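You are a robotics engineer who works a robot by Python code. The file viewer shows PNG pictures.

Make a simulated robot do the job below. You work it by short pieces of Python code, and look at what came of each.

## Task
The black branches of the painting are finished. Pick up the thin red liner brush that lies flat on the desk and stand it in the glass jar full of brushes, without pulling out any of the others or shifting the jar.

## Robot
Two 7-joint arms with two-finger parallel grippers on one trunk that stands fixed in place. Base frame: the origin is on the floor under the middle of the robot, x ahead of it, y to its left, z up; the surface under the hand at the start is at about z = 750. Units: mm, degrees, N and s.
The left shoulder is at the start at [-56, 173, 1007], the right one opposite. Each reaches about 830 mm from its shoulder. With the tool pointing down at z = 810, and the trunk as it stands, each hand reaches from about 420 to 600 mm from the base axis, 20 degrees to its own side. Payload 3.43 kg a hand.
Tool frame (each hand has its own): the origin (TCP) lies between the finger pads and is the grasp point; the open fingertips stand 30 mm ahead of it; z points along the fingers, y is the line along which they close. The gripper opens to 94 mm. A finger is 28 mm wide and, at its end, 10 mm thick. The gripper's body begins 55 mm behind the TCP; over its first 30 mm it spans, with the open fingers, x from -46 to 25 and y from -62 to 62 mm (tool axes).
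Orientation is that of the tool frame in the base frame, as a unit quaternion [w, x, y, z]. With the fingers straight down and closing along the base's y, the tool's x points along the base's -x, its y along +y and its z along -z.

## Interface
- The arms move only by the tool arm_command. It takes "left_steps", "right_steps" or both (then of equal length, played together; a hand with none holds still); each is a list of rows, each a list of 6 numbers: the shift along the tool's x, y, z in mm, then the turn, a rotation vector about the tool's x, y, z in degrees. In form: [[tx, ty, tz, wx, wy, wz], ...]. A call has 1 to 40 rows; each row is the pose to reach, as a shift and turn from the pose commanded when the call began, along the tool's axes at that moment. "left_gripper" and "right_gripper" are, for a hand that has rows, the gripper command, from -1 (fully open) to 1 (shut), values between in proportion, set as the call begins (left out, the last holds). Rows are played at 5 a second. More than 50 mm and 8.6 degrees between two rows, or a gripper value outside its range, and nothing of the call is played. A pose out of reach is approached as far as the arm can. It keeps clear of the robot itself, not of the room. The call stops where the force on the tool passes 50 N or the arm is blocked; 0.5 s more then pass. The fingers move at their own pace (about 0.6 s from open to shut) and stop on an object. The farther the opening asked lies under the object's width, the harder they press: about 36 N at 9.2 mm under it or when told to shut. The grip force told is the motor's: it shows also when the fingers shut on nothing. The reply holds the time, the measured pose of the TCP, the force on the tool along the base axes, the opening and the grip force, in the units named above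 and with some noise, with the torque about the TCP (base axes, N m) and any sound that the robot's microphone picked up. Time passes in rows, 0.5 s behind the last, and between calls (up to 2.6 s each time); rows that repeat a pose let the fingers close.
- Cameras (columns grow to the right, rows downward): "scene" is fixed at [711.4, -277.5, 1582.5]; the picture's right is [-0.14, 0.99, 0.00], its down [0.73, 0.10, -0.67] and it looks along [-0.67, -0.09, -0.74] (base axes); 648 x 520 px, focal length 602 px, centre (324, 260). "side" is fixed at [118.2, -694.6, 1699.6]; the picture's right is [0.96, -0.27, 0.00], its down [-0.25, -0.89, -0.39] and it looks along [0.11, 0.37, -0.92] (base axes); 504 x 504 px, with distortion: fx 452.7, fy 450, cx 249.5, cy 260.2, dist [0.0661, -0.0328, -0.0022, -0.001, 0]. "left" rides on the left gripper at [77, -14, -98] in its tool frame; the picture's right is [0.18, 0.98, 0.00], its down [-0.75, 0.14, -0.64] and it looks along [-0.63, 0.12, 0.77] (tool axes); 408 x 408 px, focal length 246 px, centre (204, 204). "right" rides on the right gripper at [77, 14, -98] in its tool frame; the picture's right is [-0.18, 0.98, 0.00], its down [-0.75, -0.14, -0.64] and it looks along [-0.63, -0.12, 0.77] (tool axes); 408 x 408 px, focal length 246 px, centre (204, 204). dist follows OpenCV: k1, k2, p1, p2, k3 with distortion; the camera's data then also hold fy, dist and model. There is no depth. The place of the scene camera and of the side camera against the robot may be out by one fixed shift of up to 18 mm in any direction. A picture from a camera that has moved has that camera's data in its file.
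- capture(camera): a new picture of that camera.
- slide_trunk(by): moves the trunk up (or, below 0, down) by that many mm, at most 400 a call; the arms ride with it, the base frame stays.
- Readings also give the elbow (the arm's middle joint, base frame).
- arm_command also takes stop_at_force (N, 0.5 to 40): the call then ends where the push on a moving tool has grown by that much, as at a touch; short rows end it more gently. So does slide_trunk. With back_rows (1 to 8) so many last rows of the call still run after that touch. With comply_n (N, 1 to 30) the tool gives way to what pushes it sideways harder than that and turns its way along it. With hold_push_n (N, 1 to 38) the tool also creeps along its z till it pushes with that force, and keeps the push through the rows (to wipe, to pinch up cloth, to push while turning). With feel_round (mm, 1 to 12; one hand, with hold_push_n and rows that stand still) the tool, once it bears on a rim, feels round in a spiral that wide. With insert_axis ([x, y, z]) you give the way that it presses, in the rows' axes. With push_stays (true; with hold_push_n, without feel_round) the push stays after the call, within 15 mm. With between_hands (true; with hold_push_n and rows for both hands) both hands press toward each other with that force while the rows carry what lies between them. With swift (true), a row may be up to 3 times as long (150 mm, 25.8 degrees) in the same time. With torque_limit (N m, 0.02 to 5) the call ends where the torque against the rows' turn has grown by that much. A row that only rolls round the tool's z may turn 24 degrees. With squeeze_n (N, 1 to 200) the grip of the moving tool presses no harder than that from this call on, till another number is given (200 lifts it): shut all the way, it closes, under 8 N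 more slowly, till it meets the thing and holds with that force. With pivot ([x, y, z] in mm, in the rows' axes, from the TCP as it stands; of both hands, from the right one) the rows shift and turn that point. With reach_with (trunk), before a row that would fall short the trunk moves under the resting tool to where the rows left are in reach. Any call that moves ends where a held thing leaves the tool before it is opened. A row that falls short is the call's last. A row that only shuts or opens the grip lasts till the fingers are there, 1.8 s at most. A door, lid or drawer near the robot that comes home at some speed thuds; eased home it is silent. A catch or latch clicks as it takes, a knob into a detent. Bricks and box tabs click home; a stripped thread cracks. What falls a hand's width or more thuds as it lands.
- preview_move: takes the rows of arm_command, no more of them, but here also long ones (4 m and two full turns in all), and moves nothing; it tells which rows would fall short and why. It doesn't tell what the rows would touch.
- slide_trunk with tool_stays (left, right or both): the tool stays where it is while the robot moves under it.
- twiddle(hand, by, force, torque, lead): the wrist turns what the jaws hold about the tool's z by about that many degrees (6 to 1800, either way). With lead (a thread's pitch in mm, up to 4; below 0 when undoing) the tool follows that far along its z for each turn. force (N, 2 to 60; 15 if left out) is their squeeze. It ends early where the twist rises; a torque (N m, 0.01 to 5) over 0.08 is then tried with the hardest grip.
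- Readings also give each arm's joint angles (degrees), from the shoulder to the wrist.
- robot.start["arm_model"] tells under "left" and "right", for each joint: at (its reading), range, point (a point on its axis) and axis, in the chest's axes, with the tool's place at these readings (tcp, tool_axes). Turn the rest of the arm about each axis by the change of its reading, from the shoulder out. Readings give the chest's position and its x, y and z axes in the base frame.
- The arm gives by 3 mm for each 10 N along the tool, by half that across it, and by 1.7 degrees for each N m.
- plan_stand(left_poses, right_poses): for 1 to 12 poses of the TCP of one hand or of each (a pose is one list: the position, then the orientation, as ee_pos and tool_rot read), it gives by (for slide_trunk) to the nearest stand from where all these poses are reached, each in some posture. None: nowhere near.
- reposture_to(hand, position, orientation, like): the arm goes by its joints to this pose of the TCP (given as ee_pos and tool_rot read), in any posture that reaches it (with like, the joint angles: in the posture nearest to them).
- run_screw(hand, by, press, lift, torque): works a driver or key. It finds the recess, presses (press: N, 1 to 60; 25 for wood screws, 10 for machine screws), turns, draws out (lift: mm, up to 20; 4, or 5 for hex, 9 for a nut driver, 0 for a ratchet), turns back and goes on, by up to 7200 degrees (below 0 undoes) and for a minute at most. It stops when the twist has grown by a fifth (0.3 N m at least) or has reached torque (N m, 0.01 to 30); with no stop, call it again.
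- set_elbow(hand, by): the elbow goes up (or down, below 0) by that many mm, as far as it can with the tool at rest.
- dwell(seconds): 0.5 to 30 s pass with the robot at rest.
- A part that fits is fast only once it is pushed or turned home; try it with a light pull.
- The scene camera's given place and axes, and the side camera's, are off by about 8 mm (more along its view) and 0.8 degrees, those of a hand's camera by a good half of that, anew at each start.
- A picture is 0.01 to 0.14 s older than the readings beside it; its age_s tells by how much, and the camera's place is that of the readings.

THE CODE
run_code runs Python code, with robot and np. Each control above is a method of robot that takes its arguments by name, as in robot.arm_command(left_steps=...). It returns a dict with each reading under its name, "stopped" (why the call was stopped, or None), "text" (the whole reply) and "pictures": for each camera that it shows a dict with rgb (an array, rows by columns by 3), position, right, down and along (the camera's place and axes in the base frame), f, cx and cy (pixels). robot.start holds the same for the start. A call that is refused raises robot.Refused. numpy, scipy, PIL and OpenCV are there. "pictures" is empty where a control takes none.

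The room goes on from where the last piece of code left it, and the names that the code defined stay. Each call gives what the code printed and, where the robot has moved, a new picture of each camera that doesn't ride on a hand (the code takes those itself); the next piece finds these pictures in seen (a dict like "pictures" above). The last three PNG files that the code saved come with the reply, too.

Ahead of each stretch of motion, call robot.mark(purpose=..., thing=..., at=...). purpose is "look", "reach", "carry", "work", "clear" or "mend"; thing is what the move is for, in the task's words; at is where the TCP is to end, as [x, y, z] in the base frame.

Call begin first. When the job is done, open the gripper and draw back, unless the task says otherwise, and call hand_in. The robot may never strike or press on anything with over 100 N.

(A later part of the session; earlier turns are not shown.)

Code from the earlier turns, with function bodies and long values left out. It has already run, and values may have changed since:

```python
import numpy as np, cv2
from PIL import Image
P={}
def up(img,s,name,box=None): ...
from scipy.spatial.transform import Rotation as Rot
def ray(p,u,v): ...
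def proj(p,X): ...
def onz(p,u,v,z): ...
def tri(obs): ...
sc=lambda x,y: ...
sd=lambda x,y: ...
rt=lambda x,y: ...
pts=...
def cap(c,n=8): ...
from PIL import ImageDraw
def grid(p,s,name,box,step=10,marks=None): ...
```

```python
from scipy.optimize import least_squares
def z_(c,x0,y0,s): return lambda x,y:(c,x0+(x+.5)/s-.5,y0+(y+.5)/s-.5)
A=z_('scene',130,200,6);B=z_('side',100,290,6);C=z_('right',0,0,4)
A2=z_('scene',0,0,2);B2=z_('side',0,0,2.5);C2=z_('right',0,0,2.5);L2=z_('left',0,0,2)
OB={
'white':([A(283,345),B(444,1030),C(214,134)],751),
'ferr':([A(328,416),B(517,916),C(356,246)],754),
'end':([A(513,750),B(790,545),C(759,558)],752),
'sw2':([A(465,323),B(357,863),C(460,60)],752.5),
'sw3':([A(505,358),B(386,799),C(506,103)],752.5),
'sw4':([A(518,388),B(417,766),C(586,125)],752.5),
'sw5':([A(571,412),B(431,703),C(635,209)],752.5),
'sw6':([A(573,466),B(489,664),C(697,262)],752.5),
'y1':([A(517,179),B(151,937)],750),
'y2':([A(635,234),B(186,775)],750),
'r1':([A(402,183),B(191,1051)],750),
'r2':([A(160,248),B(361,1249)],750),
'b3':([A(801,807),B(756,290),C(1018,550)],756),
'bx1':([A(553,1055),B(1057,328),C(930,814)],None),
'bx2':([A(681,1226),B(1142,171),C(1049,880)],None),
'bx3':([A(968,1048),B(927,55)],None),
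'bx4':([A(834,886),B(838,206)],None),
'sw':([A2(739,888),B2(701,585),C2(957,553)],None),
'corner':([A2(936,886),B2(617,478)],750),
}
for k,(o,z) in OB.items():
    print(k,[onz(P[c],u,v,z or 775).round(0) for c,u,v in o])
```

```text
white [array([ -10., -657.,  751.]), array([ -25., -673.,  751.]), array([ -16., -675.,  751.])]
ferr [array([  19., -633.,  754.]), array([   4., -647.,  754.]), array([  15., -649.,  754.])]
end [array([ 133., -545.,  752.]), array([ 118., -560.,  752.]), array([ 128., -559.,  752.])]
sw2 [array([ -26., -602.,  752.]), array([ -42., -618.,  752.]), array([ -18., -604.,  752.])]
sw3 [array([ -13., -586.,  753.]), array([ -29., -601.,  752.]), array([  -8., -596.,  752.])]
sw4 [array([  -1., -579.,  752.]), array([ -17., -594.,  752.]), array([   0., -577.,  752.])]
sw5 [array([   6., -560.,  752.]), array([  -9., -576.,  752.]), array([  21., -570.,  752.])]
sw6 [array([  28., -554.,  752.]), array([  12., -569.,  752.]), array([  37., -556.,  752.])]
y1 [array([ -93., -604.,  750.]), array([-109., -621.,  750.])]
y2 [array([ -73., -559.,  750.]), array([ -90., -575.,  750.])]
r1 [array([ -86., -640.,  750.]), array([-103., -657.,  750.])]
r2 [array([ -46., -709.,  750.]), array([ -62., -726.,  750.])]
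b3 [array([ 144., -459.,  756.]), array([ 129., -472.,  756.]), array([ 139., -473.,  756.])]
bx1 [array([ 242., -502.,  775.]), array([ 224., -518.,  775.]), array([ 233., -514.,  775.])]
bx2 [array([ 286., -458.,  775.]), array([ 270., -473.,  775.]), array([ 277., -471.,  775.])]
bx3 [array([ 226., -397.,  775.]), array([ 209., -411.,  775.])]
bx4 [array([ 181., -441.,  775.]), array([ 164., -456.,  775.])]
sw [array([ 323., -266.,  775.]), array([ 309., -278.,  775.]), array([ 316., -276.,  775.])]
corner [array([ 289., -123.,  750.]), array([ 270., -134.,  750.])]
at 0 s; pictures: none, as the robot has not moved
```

```python
OB['sw2']=([A(465,323),B(357,863)],752.5)
OB['sw3']=([A(505,358),B(386,799),C(460,60)],752.5)
OB['sw4']=([A(518,388),B(417,766),C(506,103)],752.5)
OB['sw5']=([A(571,412),B(431,703),C(586,125)],752.5)
OB['sw6']=([A(573,466),B(489,664),C(635,209)],752.5)
OB['sw7']=([A(604,508),C(697,262)],752.5)
OB['sw8']=([A(615,542),C(731,305)],752.5)
OB['sw9']=([A(694,556),C(816,292)],752.5)
def adj(p,x):
    q=dict(p);M=np.stack([p['right'],p['down'],p['along']],1)
    q['position']=p['position']+M@x[:3]
    M2=M@Rot.from_rotvec(np.radians(x[3:6])).as_matrix()
    q['right'],q['down'],q['along']=M2.T
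    return q
def camgroup(c): return 0 if c.startswith('scene') else 1 if c.startswith('side') else 2
def BA(OB,dzs=3,verbose=True):
    keys=list(OB)
    X0=[tri([(P[c],u,v) for c,u,v in OB[k][0]])[0] for k in keys]
    def res(x):
        r=[]
        Q={c:adj(P[c],x[6*camgroup(c):6*camgroup(c)+6]) for c in P if c!='left'}
        r+=list(x[0:6]/[9,9,12,.6,.6,.6]);r+=list(x[6:12]/[9,9,12,.6,.6,.6]);r+=list(x[12:18]/[3,3,4,.35,.35,.35]);r.append(x[18]/dzs)
        for i,k in enumerate(keys):
            X=x[19+3*i:22+3*i]
            for c,u,v in OB[k][0]: r+=list((proj(Q[c],X)-[u,v])/(.4 if camgroup(c)<2 else .6))
            if OB[k][1]: r.append((X[2]-OB[k][1]-x[18])/.7)
        return np.array(r)
    s=least_squares(res,np.r_[np.zeros(19),np.ravel(X0)],loss='soft_l1')
    x=s.x;sdv=np.sqrt(np.diag(np.linalg.inv(s.jac.T@s.jac)))
    print('cost',s.cost,len(s.fun));print(x[:18].reshape(3,6),'dz',x[18],sdv[18])
    XX={k:x[19+3*i:22+3*i] for i,k in enumerate(keys)}
    if verbose:
        for i,k in enumerate(keys): print(k,XX[k],sdv[19+3*i:22+3*i])
    return x[:18].reshape(3,6),XX
CAL,XX=BA(OB)
Q={c:adj(P[c],CAL[camgroup(c)]) for c in P if c!='left'}
T=lambda *o:tri([(Q[c],u,v) for c,u,v in o])
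J1=z_('scene',25,230,8);J2=z_('side',255,395,11)
for k,o in {'mop':[J1(706,535),J2(455,205)],'orange tip':[J1(232,558),J2(938,480)],'orange ferr':[J1(332,605),J2(825,458)],'long1':[J1(55,262),J2(965,640)],
 'long2':[J1(168,100),J2(697,708)],'long3':[J1(190,150),J2(730,635)],'canvas':[A(72,538),B(864,910),C(367,703)],
 'pole':[A2(690,928),B2(740,612)],'collar':[A2(696,775),B2(765,500)],'ringc':[A2(672,505),B2(795,332)],'easel':[A(188,402),B(590,1024),C(238,345)]}.items(): print(k,T(*o))
# check with fingers
fp=[[61.5+dx,-526.3+dy,968.7-30] for dx in(-14,14) for dy in(-47,47,-57,57)]
fl=[[358.6+dx,-54.8+dy,1064.8-30] for dx in(-14,14) for dy in(-47,47,-57,57)]
grid(P['right'],4,'c.png',(60,110,340,270),marks=proj(Q['right'],fp))
grid(P['scene'],8,'a.png',(160,150,280,240),marks=proj(Q['scene'],fp))
grid(P['side'],8,'b.png',(230,10,330,110),marks=proj(Q['side'],fl))
```

```text
cost 8.460174893013816 146
[[-7.07 -2.48 -0.71  0.29 -0.29 -0.52]
 [ 2.43 -5.23  0.2  -0.07  0.31 -0.35]
 [ 0.2  -0.66  0.42 -0.04  0.06  0.31]] dz 0.2030824801846963 2.66779057433396
white [ -15.9  -672.55  750.95] [3.88 3.77 2.74]
ferr [  14.47 -647.01  754.38] [3.77 3.65 2.73]
end [ 127.59 -558.12  752.01] [3.68 3.42 2.72]
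sw2 [ -31.92 -617.33  752.74] [3.88 3.63 2.74]
sw3 [ -18.71 -601.1   752.97] [3.79 3.56 2.75]
sw4 [  -7.79 -593.61  752.61] [3.75 3.52 2.74]
sw5 [   0.39 -574.97  752.76] [3.72 3.48 2.74]
sw6 [  21.21 -568.36  752.59] [3.69 3.45 2.74]
y1 [ -99.67 -620.06  750.19] [4.1  3.76 2.75]
y2 [ -80.82 -575.04  750.21] [4.   3.65 2.75]
r1 [ -92.62 -656.67  750.15] [4.11 3.82 2.75]
r2 [ -51.9  -725.48  750.13] [4.08 3.97 2.75]
b3 [ 138.45 -471.44  756.56] [3.69 3.41 2.73]
bx1 [ 234.96 -514.87  771.33] [3.87 3.47 2.84]
bx2 [ 279.25 -470.02  772.56] [4.02 3.55 2.84]
bx3 [ 218.04 -408.48  772.88] [3.91 3.58 3.07]
bx4 [ 173.06 -453.57  772.07] [3.77 3.46 3.01]
sw [ 316.55 -276.31  776.57] [4.41 4.13 2.99]
corner [ 279.86 -132.28  749.99] [4.78 4.93 2.77]
sw7 [  36.55 -554.87  752.78] [3.66 3.42 2.73]
sw8 [  49.07 -548.2   752.79] [3.65 3.41 2.73]
sw9 [  50.53 -523.5   752.68] [3.64 3.4  2.73]
mop (array([ 215.9, -661. ,  916.5]), [0.9, 0.9])
orange tip (array([ 263.6, -713.9,  958.3]), [0.4, 0.4])
orange ferr (array([ 253.9, -708. ,  934.9]), [0.8, 0.8])
long1 (array([ 250. , -730.8, 1014. ]), [0.7, 0.7])
long2 (array([ 214.4, -728.8, 1015.4]), [0.2, 0.2])
long3 (array([ 221.8, -722.4, 1012.1]), [0.4, 0.4])
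canvas (array([ 121.4, -676.1,  816.7]), [0.7, 0.4, 0.9])
pole (array([ 345.8, -307.2,  765.6]), [0.2, 0.2])
collar (array([ 343.6, -308.9,  968.9]), [1.1, 1.1])
ringc (array([ 329.8, -325.9, 1183. ]), [4.1, 4.1])
easel (array([  30. , -683.7,  771.4]), [0.6, 1.3, 0.9])
at 0 s; pictures: c.png, a.png, b.png
```

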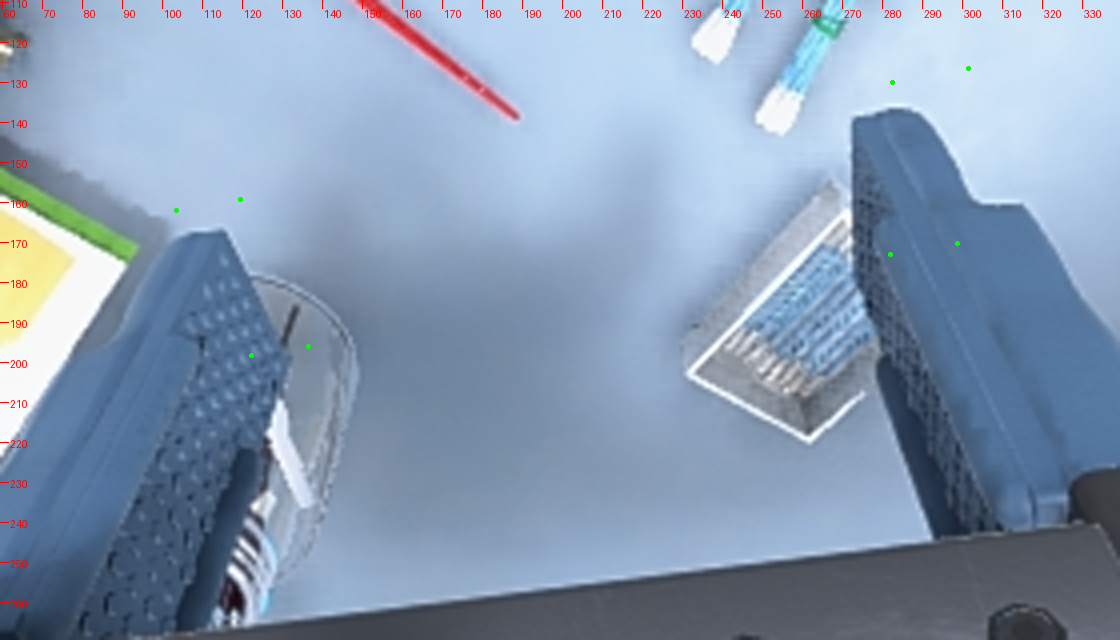

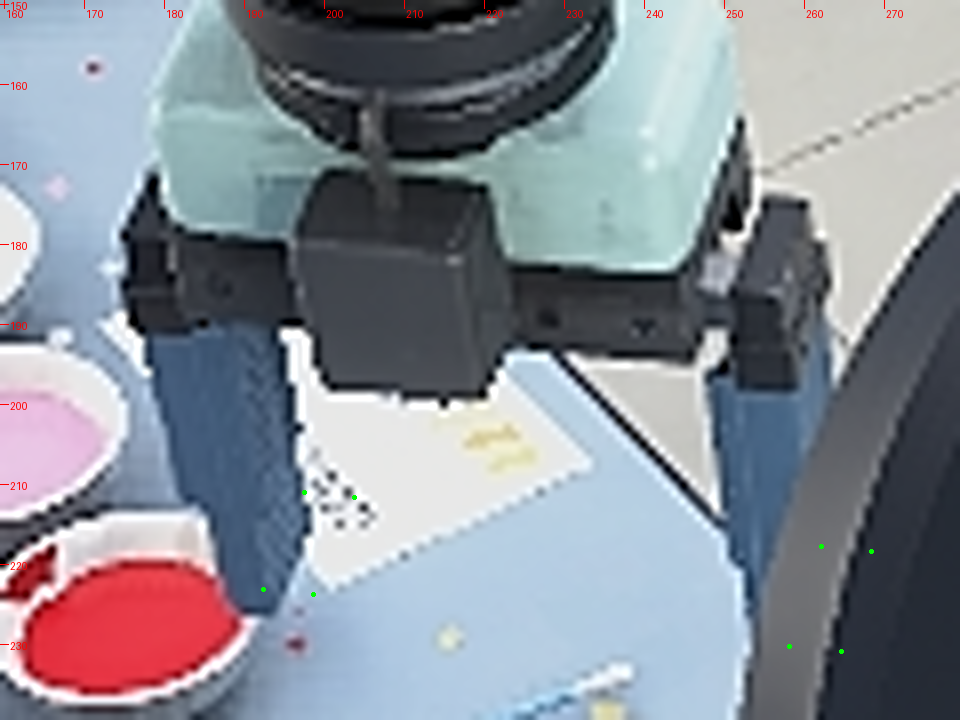

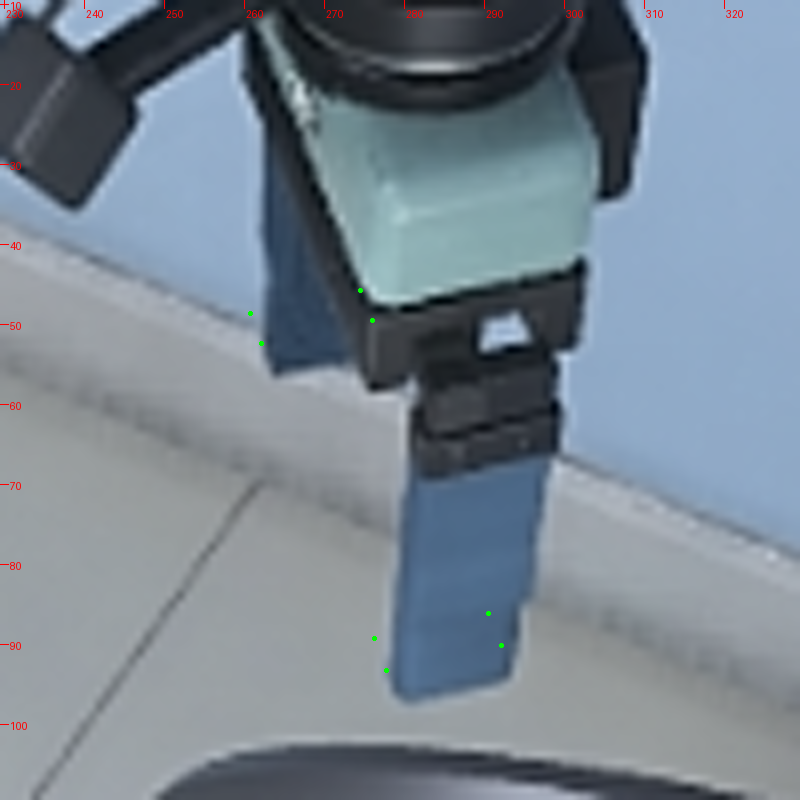

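```python
grid(P['right'],12,'a.png',(85,155,150,235),step=5)
grid(P['right'],12,'b.png',(255,125,320,205),step=5)
```

```text
at 0 s; pictures: a.png, b.png
```

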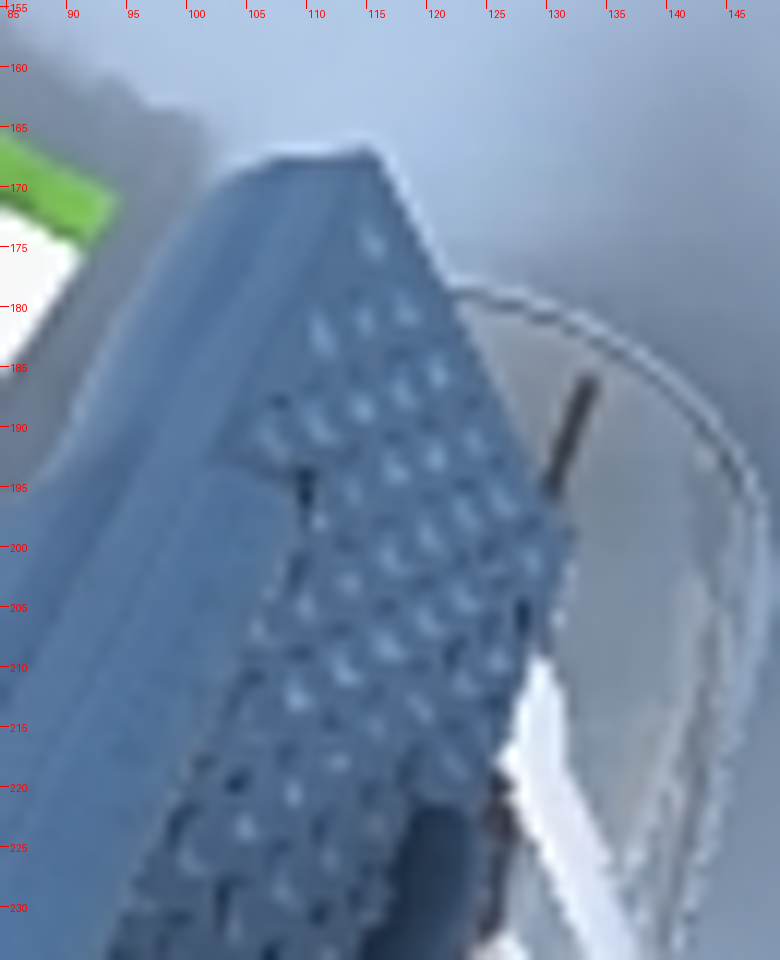

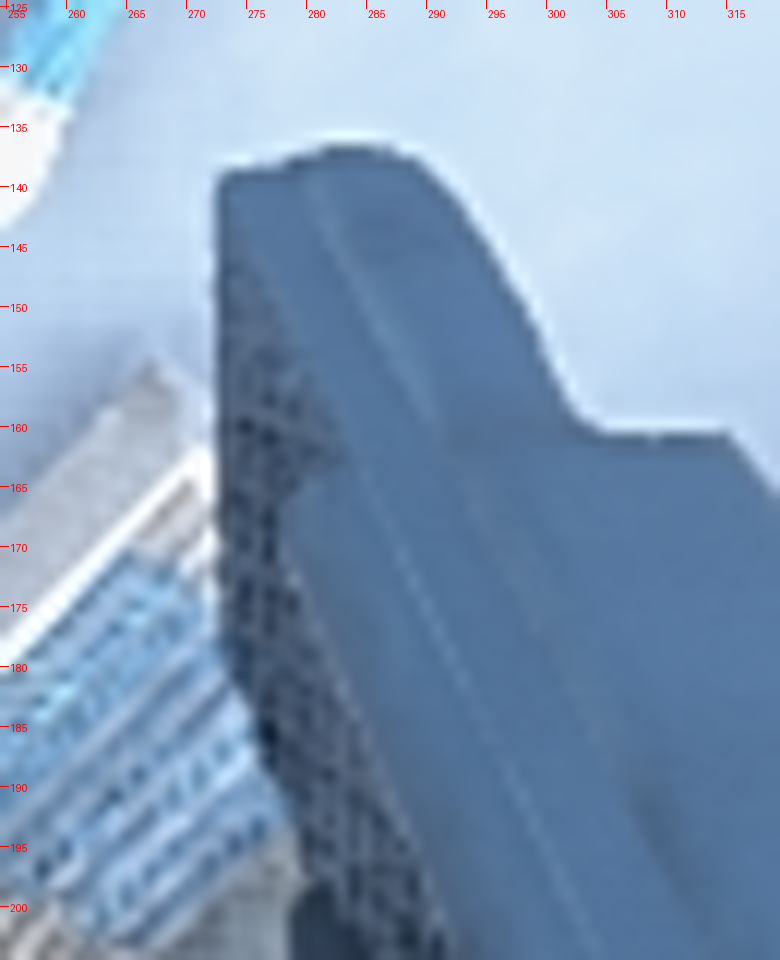

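```python
R0=np.array([61.5,-526.3,968.7]);L0=np.array([358.6,-54.8,1064.8])
def known(w):
    return [('right',R0+[-w,-46.9,-30],115.3,166.7,.8),('right',R0+[w,-46.9,-30],132,199,1),('right',R0+[-w,46.9,-30],272.5,138.7,.8),('right',R0+[w,46.9,-30],272.5,178,1.5),
     ('scene',R0+[w,-46.9,-30],193.7,226.3,.8),('scene',R0+[-w,-46.9,-30],198.3,215,1.5),
     ('side',L0+[0,-56,-28],286,96,1.2)]
def BA(OB,dzs=3,verbose=True,extra=[]):
    keys=list(OB)
    X0=[tri([(P[c],u,v) for c,u,v in OB[k][0]])[0] for k in keys]
    def res(x):
        r=[]
        Q={c:adj(P[c],x[6*camgroup(c):6*camgroup(c)+6]) for c in P if c!='left'}
        r+=list(x[0:6]/[9,9,12,.6,.6,.6]);r+=list(x[6:12]/[9,9,12,.6,.6,.6]);r+=list(x[12:18]/[3,3,4,.35,.35,.35]);r.append(x[18]/dzs)
        r.append((x[-1]-13)/1.5)
        for c,X,u,v,s in known(x[-1])+extra: r+=list((proj(Q[c],X)-[u,v])/s)
        for i,k in enumerate(keys):
            X=x[19+3*i:22+3*i]
            for c,u,v in OB[k][0]: r+=list((proj(Q[c],X)-[u,v])/(.4 if camgroup(c)<2 else .7))
            if OB[k][1]: r.append((X[2]-OB[k][1]-x[18])/.7)
        return np.array(r)
    s=least_squares(res,np.r_[np.zeros(19),np.ravel(X0),13],loss='soft_l1',f_scale=2)
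    x=s.x;sdv=np.sqrt(np.diag(np.linalg.inv(s.jac.T@s.jac)))
    print('cost',s.cost,len(s.fun));print(x[:18].reshape(3,6),'dz',x[18],sdv[18],'w',x[-1]);print(s.fun[20:34])
    XX={k:x[19+3*i:22+3*i] for i,k in enumerate(keys)}
    for i,k in enumerate(keys):
        if verbose or i<3: print(k,XX[k],sdv[19+3*i:22+3*i])
    return x[:18].reshape(3,6),XX
CAL,XX=BA(OB,verbose=False)
Q={c:adj(P[c],CAL[camgroup(c)]) for c in P if c!='left'}
JP={'mop':[J1(706,535),J2(455,205)],'mopferr':[J1(738,675),J2(428,268)],'orange tip':[J1(232,558),J2(938,480)],'orange ferr':[J1(332,605),J2(825,458)],'orange f2':[J1(478,678),J2(680,422)],'long1':[J1(55,262),J2(965,640)],
 'long2':[J1(168,100),J2(697,708)],'long3':[J1(190,150),J2(730,635)],'flat':[J1(732,410),J2(347,210)],'canvas':[A(72,538),B(864,910),C(367,703)],
 'pole':[A2(690,928),B2(740,612)],'ringc':[A2(672,505),B2(795,332)],'easel':[A(188,402),B(590,1024),C(238,345)]}
for k,o in JP.items(): print(k,T(*o))
print('ring ends',onz(Q['side'],*B2(615,300)[1:],1185),onz(Q['side'],*B2(970,368)[1:],1185))
for z in (865,875,885): print(z,onz(Q['side'],*J2(430,420)[1:],z),onz(Q['scene'],*J1(650,630)[1:],z),onz(Q['side'],*J2(497,320)[1:],z))
grid(P['scene'],12,'a.png',(70,285,160,380),step=5)
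grid(P['side'],18,'b.png',(262,402,322,462),step=5)
```

```text
cost 13.804213680398481 161
[[ 0.78 -7.9  -6.78  0.14 -0.26 -0.4 ]
 [-0.18 -7.72 -4.7   0.16  0.21 -0.19]
 [ 3.88 -2.92 -4.14  0.11  0.31  0.54]] dz 0.5544700893234221 1.7212596773407078 w 13.170707233705286
[ 0.35 -0.14 -0.18  0.67 -0.5  -0.06  0.14 -0.64  0.8  -0.45  0.57 -0.37
  0.4  -0.9 ]
white [ -20.31 -666.67  751.34] [1.26 1.37 1.8 ]
ferr [  10.09 -641.14  754.76] [1.15 1.26 1.8 ]
end [ 123.95 -551.91  752.35] [1.12 1.04 1.77]
mop (array([ 212.6, -655.9,  918.5]), [0.5, 0.5])
mopferr (array([ 210.9, -662. ,  874.1]), [0.7, 0.7])
orange tip (array([ 260.4, -709.4,  960.7]), [0.0, 0.0])
orange ferr (array([ 250.6, -703.4,  937.1]), [0.5, 0.5])
orange f2 (array([ 237.5, -693.6,  901.3]), [0.5, 0.5])
long1 (array([ 246.5, -726.5, 1016.8]), [0.1, 0.1])
long2 (array([ 210.8, -724.4, 1018.3]), [0.4, 0.4])
long3 (array([ 218.2, -717.9, 1015. ]), [0.2, 0.2])
flat (array([ 195.5, -653.3,  934. ]), [0.8, 0.8])
canvas (array([ 117.4, -670.7,  817.2]), [1.0, 0.7, 1.2])
pole (array([ 344.2, -299.6,  766.2]), [0.1, 0.1])
ringc (array([ 328. , -319.2, 1186.9]), [2.7, 2.7])
easel (array([  25.7, -678. ,  771.8]), [0.8, 1.4, 1.0])
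ring ends [ 236.13 -265.92 1185.  ] [ 412.96 -365.07 1185.  ]
865 [ 204.8  -682.54  865.  ] [ 197.2  -688.15  865.  ] [ 219.59 -671.41  865.  ]
875 [ 203.79 -682.62  875.  ] [ 204.25 -682.5   875.  ] [ 218.4  -671.62  875.  ]
885 [ 202.78 -682.7   885.  ] [ 211.29 -676.85  885.  ] [ 217.21 -671.84  885.  ]
at 0 s; pictures: a.png, b.png
```

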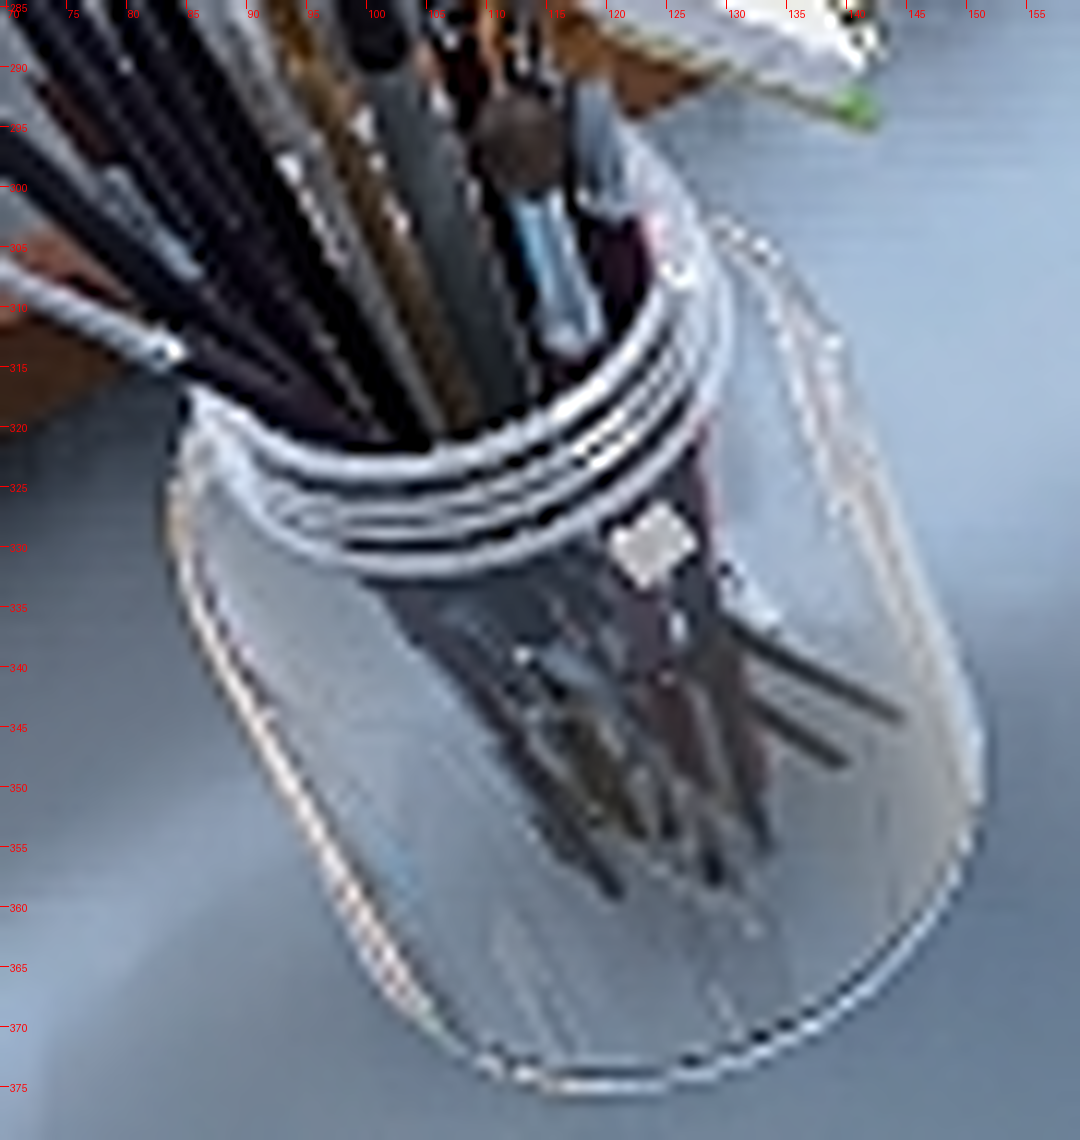

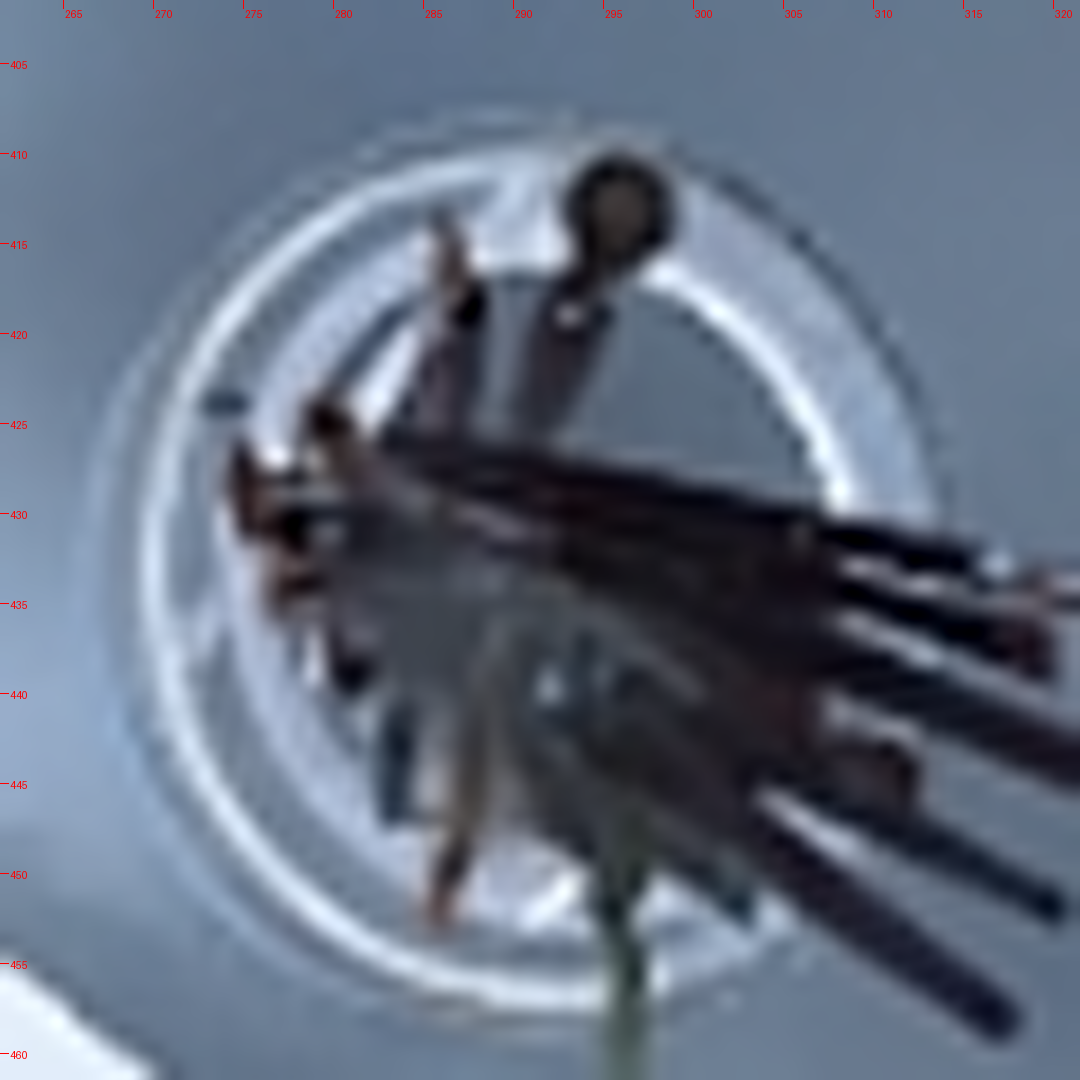

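```python
S4=z_('scene',20,180,4)
print('ledge',T(S4(456,308),B(645,1160),C(80,460)))
# rim fit
sp=[(87,318),(93,322),(100,323.2),(108,322.2),(116,318.5),(122,313),(125,307),(124,301)]
dp=[(299,416.6),(303.6,420.6),(306.8,425.6),(308.3,429.3),(276.3,427),(291.5,415.2),(292,451)]
def f(x):
    return [np.linalg.norm(onz(Q['scene'],u,v,x[2])[:2]-x[:2])-x[3] for u,v in sp]+[np.linalg.norm(onz(Q['side'],u,v,x[2])[:2]-x[:2])-x[3] for u,v in dp]
s=least_squares(f,[203,-682,875,31]);print(s.x,s.fun)
def q2R(q): return Rot.from_quat([q[1],q[2],q[3],q[0]]).as_matrix()
def R2q(R): q=Rot.from_matrix(R).as_quat();return [q[3],q[0],q[1],q[2]]
def frame(x,z):
    z=np.array(z,float);z/=np.linalg.norm(z);x=np.array(x,float);x-=z*(x@z);x/=np.linalg.norm(x);return np.stack([x,np.cross(z,x),z],1)
cur=[R0.copy(),q2R([0,0,1,0])]
def rows(poses,base=None):
    p0,Rb=base or cur
    return [list(map(float,np.r_[Rb.T@(p-p0),np.degrees(Rot.from_matrix(Rb.T@R).as_rotvec())])) for p,R in poses]
u=XX['end']-XX['ferr'];u[2]=0;u/=np.linalg.norm(u);print(u)
Rg=frame(-u,[0,0,-1]);pg=np.r_[XX['ferr'][:2],781.5]
def Rj(phi,pitch=0):
    d=np.array([np.cos(np.radians(phi)),np.sin(np.radians(phi)),0]);return frame([0,0,1],-d*np.cos(np.radians(pitch))-np.array([0,0,np.sin(np.radians(pitch))]))
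r=robot.preview_move(right_steps=rows([(pg+[0,0,60],Rg),(pg,Rg)]));print({k:v for k,v in r.items() if k!='pictures'})
for phi in (40,55,70):
    R=Rj(phi,6);G=np.array([227,-675,898.])-27*R[:,2]
    r=robot.preview_move(right_steps=rows([(pg+[0,0,60],Rg),(pg,Rg),(pg+[0,0,150],Rg),(G+R[:,0]*150,R),(G,R)]));print(phi,r['text'])
```

```text
ledge (array([  37.5, -717.7,  804.3]), [1.3, 1.0, 1.7])
[ 202.36 -683.44  873.54   28.61] [ 1.72  0.77  0.13 -0.11 -0.44 -0.46 -0.19 -0.96  1.01 -0.28 -1.12 -1.13
  1.33  0.9  -1.16]
[0.79 0.62 0.  ]
{'stopped': None, 'text': 'every row is in reach', 'every row is in reach': ''}
40 every row is in reach
55 every row is in reach
70 every row is in reach
at 0 s; pictures: scene, side
```

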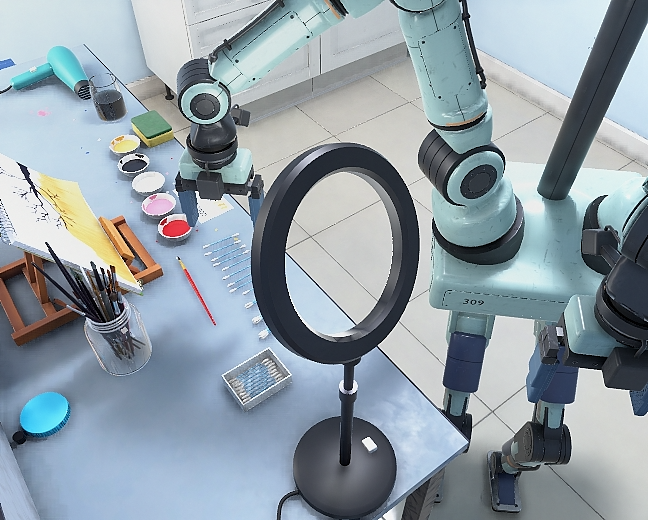

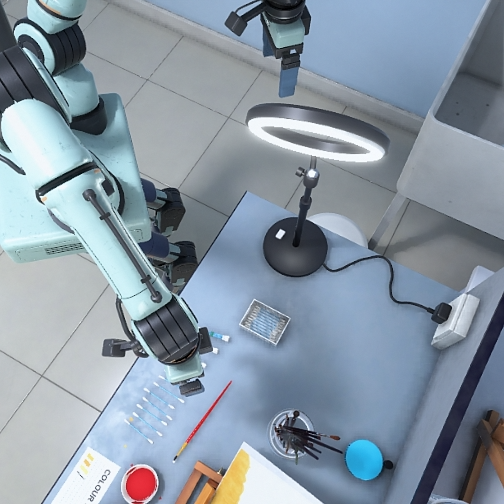

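```python
from scipy.spatial.transform import Slerp
AM=robot.start['arm_model']['right']
CP=np.array(robot.start['chest position']);CA=np.array(robot.start['chest axes']).T
def FK(q,CP=CP,CA=CA):
    R=np.eye(3);t=np.zeros(3);pts=[]
    for i in range(7):
        p=np.array(AM['point'][i]);pts.append(R@p+t)
        Ri=Rot.from_rotvec(np.radians(q[i]-AM['at'][i])*np.array(AM['axis'][i])).as_matrix()
        t=t+R@(p-Ri@p);R=R@Ri
    return CP+CA@(R@np.array(AM['tcp'])+t),CA@R@np.array(AM['tool_axes']).T,np.array([CP+CA@p for p in pts])
print(FK(AM['at']))
def IK(q,p,R):
    q=np.array(q,float)
    def e(q):
        a,b,_=FK(q);return np.r_[(p-a),200*Rot.from_matrix(R@b.T).as_rotvec()]
    for it in range(8):
        e0=e(q)
        if np.linalg.norm(e0)<.05:break
        J=np.stack([(e0-e(q+np.eye(7)[i]*.01))/.01 for i in range(7)],1)
        q+=J.T@np.linalg.solve(J@J.T+1e-3*np.eye(6),e0)
    return q
# ring fit
ro=[(690,287),(800,330),(838,470),(790,640),(670,727),(540,650),(503,520),(540,380),(610,308)]
rs=[(622,305),(680,272),(800,275),(920,315),(968,365),(900,398),(780,380),(680,352)]
def ringpts(x,n=90):
    a=np.array([np.cos(x[3]),np.sin(x[3]),0]);nn=np.cross([0,0,1],a);b=np.array([0,0,1])*np.cos(x[4])+nn*np.sin(x[4])
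    t=np.linspace(0,2*np.pi,n)[:,None];return x[:3]+x[5]*(np.cos(t)*a+np.sin(t)*b)
def f(x):
    X=ringpts(x,720);a=proj(Q['scene'],X);b=proj(Q['side'],X)
    return [np.min(np.linalg.norm(a-np.array(p)/2,axis=1)) for p in ro]+[np.min(np.linalg.norm(b-np.array(p)/2.5,axis=1)) for p in rs]
s=least_squares(f,[328,-319,1187,-.5,-.2,110],diff_step=1e-3);print(s.x,s.fun)
RING=np.r_[ringpts(s.x),[[344,-300,z] for z in range(760,1090,10)]]
def segd(a,b,X):
    t=np.clip((X-a)@(b-a)/((b-a)@(b-a)),0,1);return np.min(np.linalg.norm(X-a-t[:,None]*(b-a),axis=1))
def clr(pts,tcp): return np.array([segd(pts[1],pts[3],RING),segd(pts[3],pts[5],RING),segd(pts[5],tcp,RING)]).round(0)
def lin(a,b,n):
    sl=Slerp([0,1],Rot.from_matrix([a[1],b[1]]));return [(a[0]+(b[0]-a[0])*t,sl(t).as_matrix()) for t in np.linspace(0,1,n+1)[1:]]
for al in (0,15):
  for phi in (45,60,75):
    Ta=Rot.from_rotvec([0,-np.radians(al),0]).as_matrix()
    Rb=Rj(phi,-6);R=Rb@Ta;G=np.array([227,-675,898.])-27*R[:,2]
    W=[tuple(cur),(pg,Rg@Ta),(pg+[0,0,100],Rg@Ta),(G+Rb[:,0]*150,R),(G,R)];q=AM['at']
    print('alpha',al,'phi',phi,R[:,2])
    for a,b in zip(W,W[1:]):
        for p_,R_ in lin(a,b,10): q=IK(q,p_,R_)
        t,_,pts=FK(q)
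        if b[1] is R: print('  ',q.round(0),pts[3].round(0),pts[5].round(0),clr(pts,t))
```

```text
(array([  60.35, -526.67,  968.56]), array([[-1., -0.,  0.],
       [-0.,  1.,  0.],
       [ 0., -0., -1.]]), array([[ -77.7 , -119.69,  860.97],
       [ -56.96, -173.89, 1008.01],
       [ -51.15, -194.9 , 1102.22],
       [ -26.5 , -276.7 , 1314.16],
       [   5.41, -369.79, 1288.96],
       [  60.37, -526.68, 1173.56],
       [  60.3 , -526.67, 1103.59]]))
[ 323.65 -312.19 1178.2    -0.58   -0.44  107.18] [4.88 2.18 1.11 1.41 0.73 3.81 2.36 3.86 0.41 1.7  4.19 2.63 3.91 0.95
 0.41 0.74 2.97]
alpha 0 phi 45 [-0.7 -0.7  0.1]
   [ 17.  42. -28.  64. -84.  97. -59.] [ 190. -330. 1149.] [ 401. -501. 1023.] [ 93.  93. 190.]
   [ 25.  59. -25.  58. -80.  95. -47.] [ 211. -351. 1052.] [ 390. -512.  874.] [138. 126. 217.]
alpha 0 phi 60 [-0.5  -0.86  0.1 ]
   [ 16.  30. -22.  87. -99.  91. -46.] [ 153. -326. 1203.] [ 350. -462. 1023.] [ 96.  94. 162.]
   [ 24.  50. -20.  81. -96.  88. -32.] [ 198. -350. 1104.] [ 342. -475.  874.] [124. 124. 175.]
alpha 0 phi 75 [-0.26 -0.96  0.1 ]
   [  21.   21.  -15.  104. -115.   86.  -36.] [ 111. -331. 1237.] [ 291. -437. 1023.] [133. 117. 147.]
   [  28.   43.  -16.   98. -115.   87.  -20.] [ 174. -362. 1136.] [ 287. -452.  874.] [130. 130. 163.]
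alpha 15 phi 45 [-0.7  -0.7  -0.16]
   [ 16.  37. -27.  62. -74.  92. -65.] [ 175. -327. 1176.] [ 400. -502. 1083.] [ 88.  88. 159.]
   [ 23.  51. -26.  63. -71.  85. -50.] [ 202. -346. 1099.] [ 389. -513.  934.] [121. 121. 218.]
alpha 15 phi 60 [-0.49 -0.86 -0.16]
   [ 16.  24. -19.  85. -89.  84. -55.] [ 128. -323. 1229.] [ 349. -463. 1083.] [114.  98. 142.]
   [ 23.  41. -19.  85. -89.  78. -38.] [ 178. -347. 1149.] [ 342. -477.  934.] [111. 111. 177.]
alpha 15 phi 75 [-0.26 -0.95 -0.16]
   [  23.   14.  -10.  103. -105.   76.  -48.] [  78. -325. 1262.] [ 290. -438. 1083.] [165. 120. 149.]
   [  29.   33.  -12.  101. -110.   74.  -28.] [ 145. -359. 1181.] [ 286. -454.  934.] [126. 126. 164.]
at 0 s; pictures: none, as the robot has not moved
```

```python
for uv in [(283,136.5),(290,138),(298,150),(303,160),(315,160.5),(324,177),(340,200),(283,163),(278,166),(103,169),(90,192),(78,200),(102,193),(110,194)]:
    o,d=ray(Q['right'],*uv);X=o+d*(R0[0]-13.5-o[0])/d[0];print(uv,(cur[1].T@(X-R0)).round(1))
def null(q):
    def e(q2):
        a,b,_=FK(q2);return np.r_[a-a0,200*Rot.from_matrix(b@b0.T).as_rotvec()]
    a0,b0,_=FK(q);J=np.stack([e(q+np.eye(7)[i]*.01)/.01 for i in range(7)],1)
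    n=np.linalg.svd(J)[2][-1];return n*np.sign(n[0])
for al in (0,15):
  for phi in (55,65,75):
    Ta=Rot.from_rotvec([0,-np.radians(al),0]).as_matrix()
    Rb=Rj(phi,-6);R=Rb@Ta;G=np.array([227,-675,898.])-27*R[:,2]
    W=[tuple(cur),(pg,Rg@Ta),(pg+[0,0,100],Rg@Ta),(G+Rb[:,0]*150,R)];q=AM['at']
    print('alpha',al,'phi',phi)
    for a,b in zip(W,W[1:]):
        for p_,R_ in lin(a,b,10): q=IK(q,p_,R_)
    for k in range(5):
        t,_,pts=FK(q);print('  ',q.round(0),pts[3].round(0),clr(pts,t))
        for j in range(3): q=IK(q+5*null(q),*W[-1])
```

```text
(283, 136.5) [13.5 52.8 29.6]
(290, 138) [13.5 55.8 26.4]
(298, 150) [13.5 56.  12.5]
(303, 160) [13.5 55.4  2.7]
(315, 160.5) [13.5 60.2  0.6]
(324, 177) [ 13.5  59.3 -12.9]
(340, 200) [ 13.5  59.4 -28.3]
(283, 163) [13.5 46.2  3. ]
(278, 166) [13.5 43.4  1.1]
(103, 169) [ 13.5 -54.6  29.2]
(90, 192) [ 13.5 -54.5   6. ]
(78, 200) [ 13.5 -59.1   0.3]
(102, 193) [ 13.5 -46.6   3.1]
(110, 194) [ 13.5 -41.5   1. ]
alpha 0 phi 55
   [ 16.  34. -24.  80. -94.  93. -50.] [ 166. -326. 1188.] [ 89.  89. 173.]
   [ 23.  33. -12.  80. -99.  97. -50.] [ 154. -343. 1187.] [108. 107. 173.]
   [  31.   32.   -1.   80. -104.  102.  -51.] [ 143. -358. 1184.] [126. 125. 173.]
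   [  38.   33.   10.   80. -109.  106.  -52.] [ 133. -373. 1179.] [145. 143. 173.]
   [  45.   34.   21.   80. -114.  110.  -54.] [ 123. -389. 1172.] [165. 156. 173.]
alpha 0 phi 65
   [  17.   27.  -20.   93. -104.   90.  -43.] [ 139. -327. 1216.] [106. 101. 152.]
   [  26.   26.   -8.   93. -107.   93.  -44.] [ 128. -343. 1214.] [123. 116. 152.]
   [  34.   26.    3.   93. -111.   97.  -45.] [ 117. -357. 1211.] [140. 132. 152.]
   [  42.   26.   14.   93. -115.  101.  -47.] [ 107. -372. 1206.] [157. 147. 152.]
   [  50.   28.   25.   93. -119.  105.  -49.] [  97. -387. 1198.] [175. 150. 152.]
alpha 0 phi 75
   [  21.   21.  -15.  104. -115.   86.  -36.] [ 111. -331. 1237.] [133. 117. 147.]
   [  30.   20.   -4.  104. -117.   90.  -38.] [ 101. -344. 1235.] [147. 130. 147.]
   [  39.   20.    7.  104. -120.   92.  -40.] [  91. -356. 1232.] [161. 141. 147.]
   [  48.   21.   18.  104. -122.   95.  -41.] [  82. -369. 1227.] [175. 147. 147.]
   [  57.   23.   29.  104. -125.   99.  -43.] [  72. -382. 1220.] [191. 147. 147.]
alpha 15 phi 55
   [ 15.  28. -22.  78. -84.  86. -58.] [ 144. -323. 1214.] [100.  92. 143.]
   [ 23.  27. -11.  78. -88.  90. -57.] [ 134. -337. 1213.] [115. 106. 143.]
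   [ 31.  27.   1.  78. -93.  94. -57.] [ 125. -351. 1210.] [131. 120. 143.]
   [ 38.  27.  12.  78. -97.  98. -58.] [ 116. -365. 1205.] [146. 134. 143.]
   [  46.   28.   24.   78. -102.  101.  -58.] [ 108. -379. 1198.] [162. 142. 143.]
alpha 15 phi 65
   [ 18.  20. -16.  92. -94.  81. -52.] [ 111. -324. 1241.] [131. 104. 144.]
   [ 27.  20.  -5.  92. -97.  84. -52.] [ 103. -336. 1239.] [143. 115. 144.]
   [  35.   20.    7.   92. -100.   87.  -53.] [  95. -348. 1236.] [155. 125. 144.]
   [  44.   20.   18.   92. -103.   91.  -54.] [  87. -360. 1231.] [167. 136. 144.]
   [  53.   22.   29.   92. -106.   94.  -55.] [  79. -373. 1225.] [180. 144. 144.]
alpha 15 phi 75
   [  23.   14.  -10.  103. -105.   76.  -48.] [  78. -325. 1262.] [165. 120. 149.]
   [  33.   13.    1.  103. -106.   78.  -48.] [  72. -334. 1259.] [173. 126. 149.]
   [  42.   14.   12.  103. -108.   80.  -49.] [  65. -343. 1257.] [181. 133. 149.]
   [  52.   14.   24.  103. -110.   83.  -50.] [  59. -352. 1253.] [190. 140. 149.]
   [  61.   16.   35.  103. -112.   85.  -51.] [  52. -363. 1248.] [201. 148. 149.]
at 0 s; pictures: none, as the robot has not moved
```

```python
from math import comb
def bez(cp,t):
    cp=np.array(cp,float);n=len(cp)-1;return sum(comb(n,i)*t**i*(1-t)**(n-i)*cp[i] for i in range(n+1))
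def ease(t): return t*t*(3-2*t)
def slerp(Ra,Rb,t): return Slerp([0,1],Rot.from_matrix([Ra,Rb]))(np.clip(t,0,1)).as_matrix()
def show(r):
    print('stopped',r['stopped'])
    print('\n'.join(l for l in r['text'].split('\n') if not l.startswith('left')))
def go(poses,**kw):
    global last
    r=robot.arm_command(right_steps=rows(poses),**kw);last=r
    if r['stopped']: cur[:]=[np.array(r['right_ee_pos']),q2R(r['right_tool_rot'])]
    else: cur[:]=[np.array(poses[-1][0]),poses[-1][1]]
    show(r);return r
pg=np.r_[XX['ferr'][:2],781.5]-u*1
pre=pg+[0,0,32]
cp=[cur[0],np.r_[pre[:2]*.7+cur[0][:2]*.3,930],np.r_[pre[:2],880],pre]
N=11
poses=[(bez(cp,ease(t)),slerp(cur[1],Rg,ease(min(1,t*1.2)))) for t in np.arange(1,N+1)/N]
q=AM['at']
for p_,R_ in poses:q=IK(q,p_,R_)
print('pred',q,FK(q)[2][3])
robot.mark(purpose='reach',thing='thin red liner brush',at=[float(x) for x in pre])
r=go(poses,right_gripper=1-2*26/94)
P['right1']=cap('right',4);P['scene1']=cap('scene',4);P['side1']=cap('side',4)
Q={c:adj(P[c],CAL[camgroup(c)]) for c in P if c!='left'}
grid(P['right1'],2.5,'a.png',(0,0,408,408),step=20,marks=proj(Q['right1'],list(XX.values())))
```

```text
pred [  70.5    23.18  -14.53   94.69   16.55   42.94 -132.55] [  16.9  -414.07 1213.15]
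stopped None
clock: 2.8
right_ee_pos: [8.8, -640.6, 812.8]
right_tool_rot: [0.0, -0.325, 0.946, 0.001]
right_wrist_force: [-1.2, -0.4, 0.5]
right_wrist_torque: [0.02, 0.01, 0.02]
right_width: 26.2
right_grip_force: 0.2
right_joint angles: [71.1, 23.2, -14.2, 94.7, 16.5, 43.1, -132.7]
right_elbow: [19.3, -414.0, 1212.8]
right joints allow a turn about the tool's z of: [340.0, -90.0]
trunk travel left (down, up): [-284.0, 52.0]
chest position: [-86.7, -0.5, 1012.2]
chest axes: [[0.9902, 0.0, -0.1396], [0.0, 1.0, 0.0], [0.1396, 0.0, 0.9902]]
at 3 s; pictures: scene, side, a.png
```

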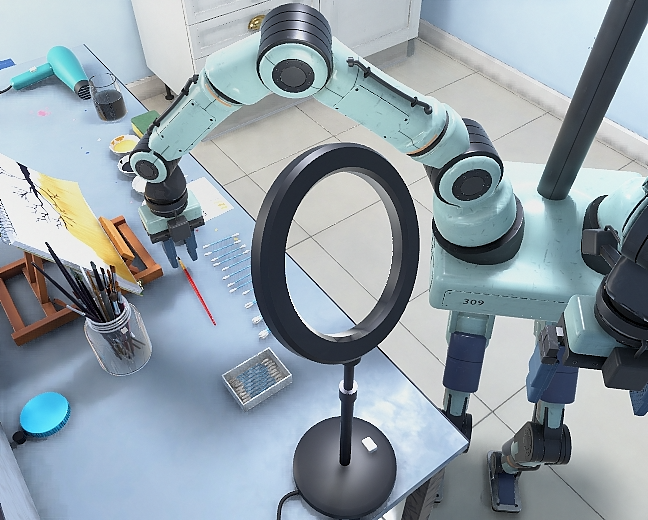

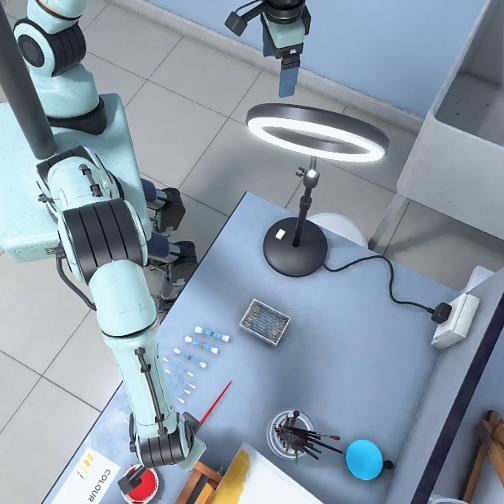

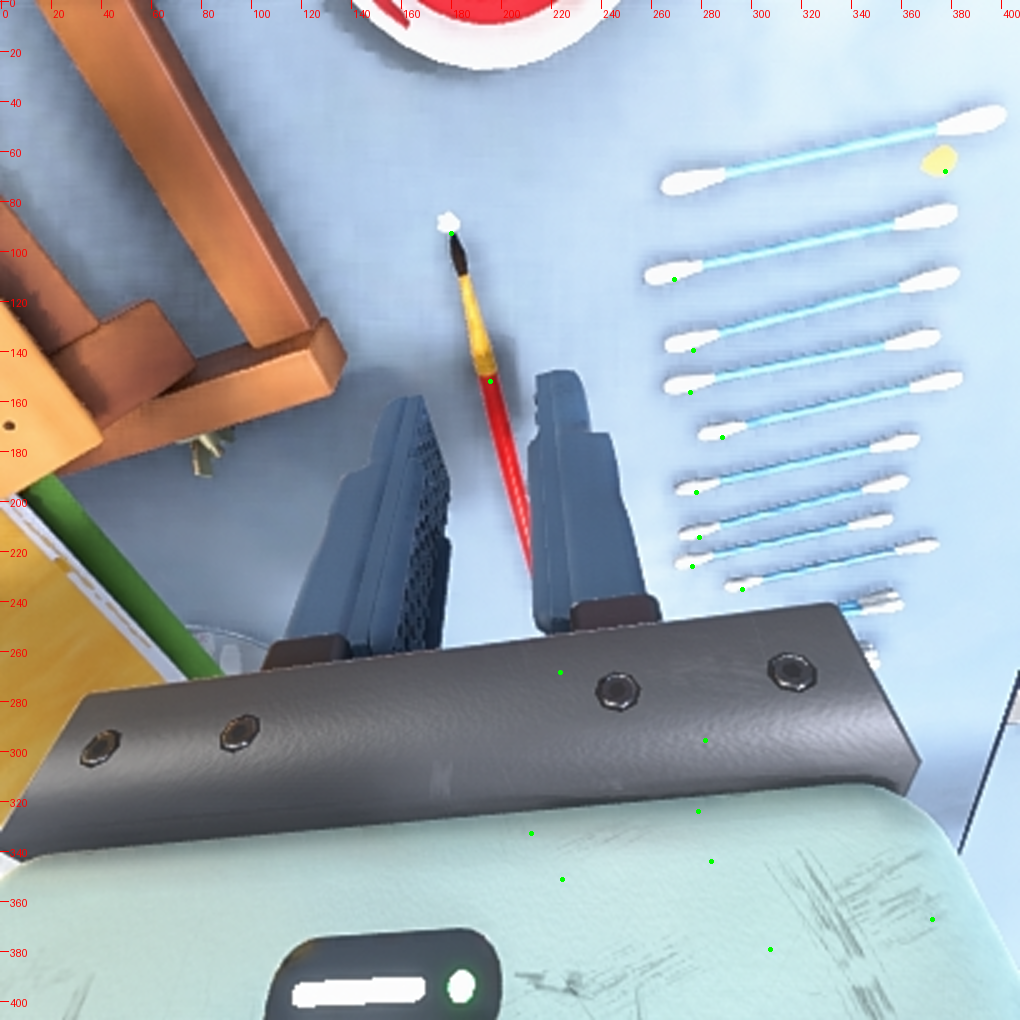

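```python
D=z_('right1',0,0,2.5)
for k,xy in {'white':(448,222),'ferr':(488,375),'y2':(939,160),'sw2':(672,272),'sw3':(691,342),'sw4':(689,384),'sw5':(722,431),'sw6':(696,487),'sw7':(699,532),'sw8':(693,561),'sw9':(742,584)}.items(): OB[k][0].append(D(*xy))
OB['white']=(OB['white'][0],750)
OB['btip']=([C(217,139),D(453,233)],None)
OB['bferr']=([C(254,168),D(463,276)],None)
p1=np.array(last['right_ee_pos']);R1=q2R(last['right_tool_rot'])
ex=[('right1',p1+R1@[13.2,-13.1,30],*D(420,396)[1:],1),('right1',p1+R1@[13.2,13.1,30],*D(536,375)[1:],1),('right1',p1+R1@[-13.2,-13.1,30],*D(450,482)[1:],1)]
CAL,XX=BA(OB,verbose=False,extra=ex)
Q={c:adj(P[c],CAL[camgroup(c)]) for c in P if c!='left'}
for k in ['btip','bferr','ferr','end']: print(k,XX[k],R1.T@(XX[k]-p1))
for c,X,a,b,s in ex: print(proj(Q[c],X)-[a,b])
grid(P['right1'],7,'a.png',(140,80,290,240),step=10,marks=proj(Q['right1'],list(XX.values())))
grid(P['scene1'],10,'b.png',(140,215,230,300),step=10,marks=proj(Q['scene1'],[p1+R1@[a,b,30] for a in(-13,13) for b in (-13,13)]))
```

```text
cost 21.270079382650994 197
[[ 1.64 -7.64 -9.68  0.11 -0.28 -0.35]
 [-0.09 -8.25 -7.13  0.11  0.2  -0.18]
 [ 4.7  -2.07 -4.02  0.42  0.12  0.56]] dz -1.8551787769483115 0.7573714394987862 w 13.103862613641287
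[-0.18  0.02 -0.62  0.72 -1.35 -0.18 -0.16 -0.74  0.8  -0.89  0.54 -0.54
  0.29 -0.64]
white [ -21.77 -668.1   748.1 ] [0.52 0.47 0.93]
ferr [   9.25 -642.03  752.51] [0.54 0.5  0.9 ]
end [ 123.63 -552.35  749.99] [0.78 0.75 0.95]
btip [ -20.83 -666.23  751.21] [39.16 -2.13 61.56]
bferr [ -12.86 -659.77  752.45] [28.91 -1.92 60.33]
ferr [   9.25 -642.03  752.51] [ 0.56 -1.52 60.29]
end [ 123.63 -552.35  749.99] [-144.78   -1.07   62.9 ]
[ 2.56 -0.47]
[-0.15  0.19]
[1.55 0.15]
at 3 s; pictures: a.png, b.png
```

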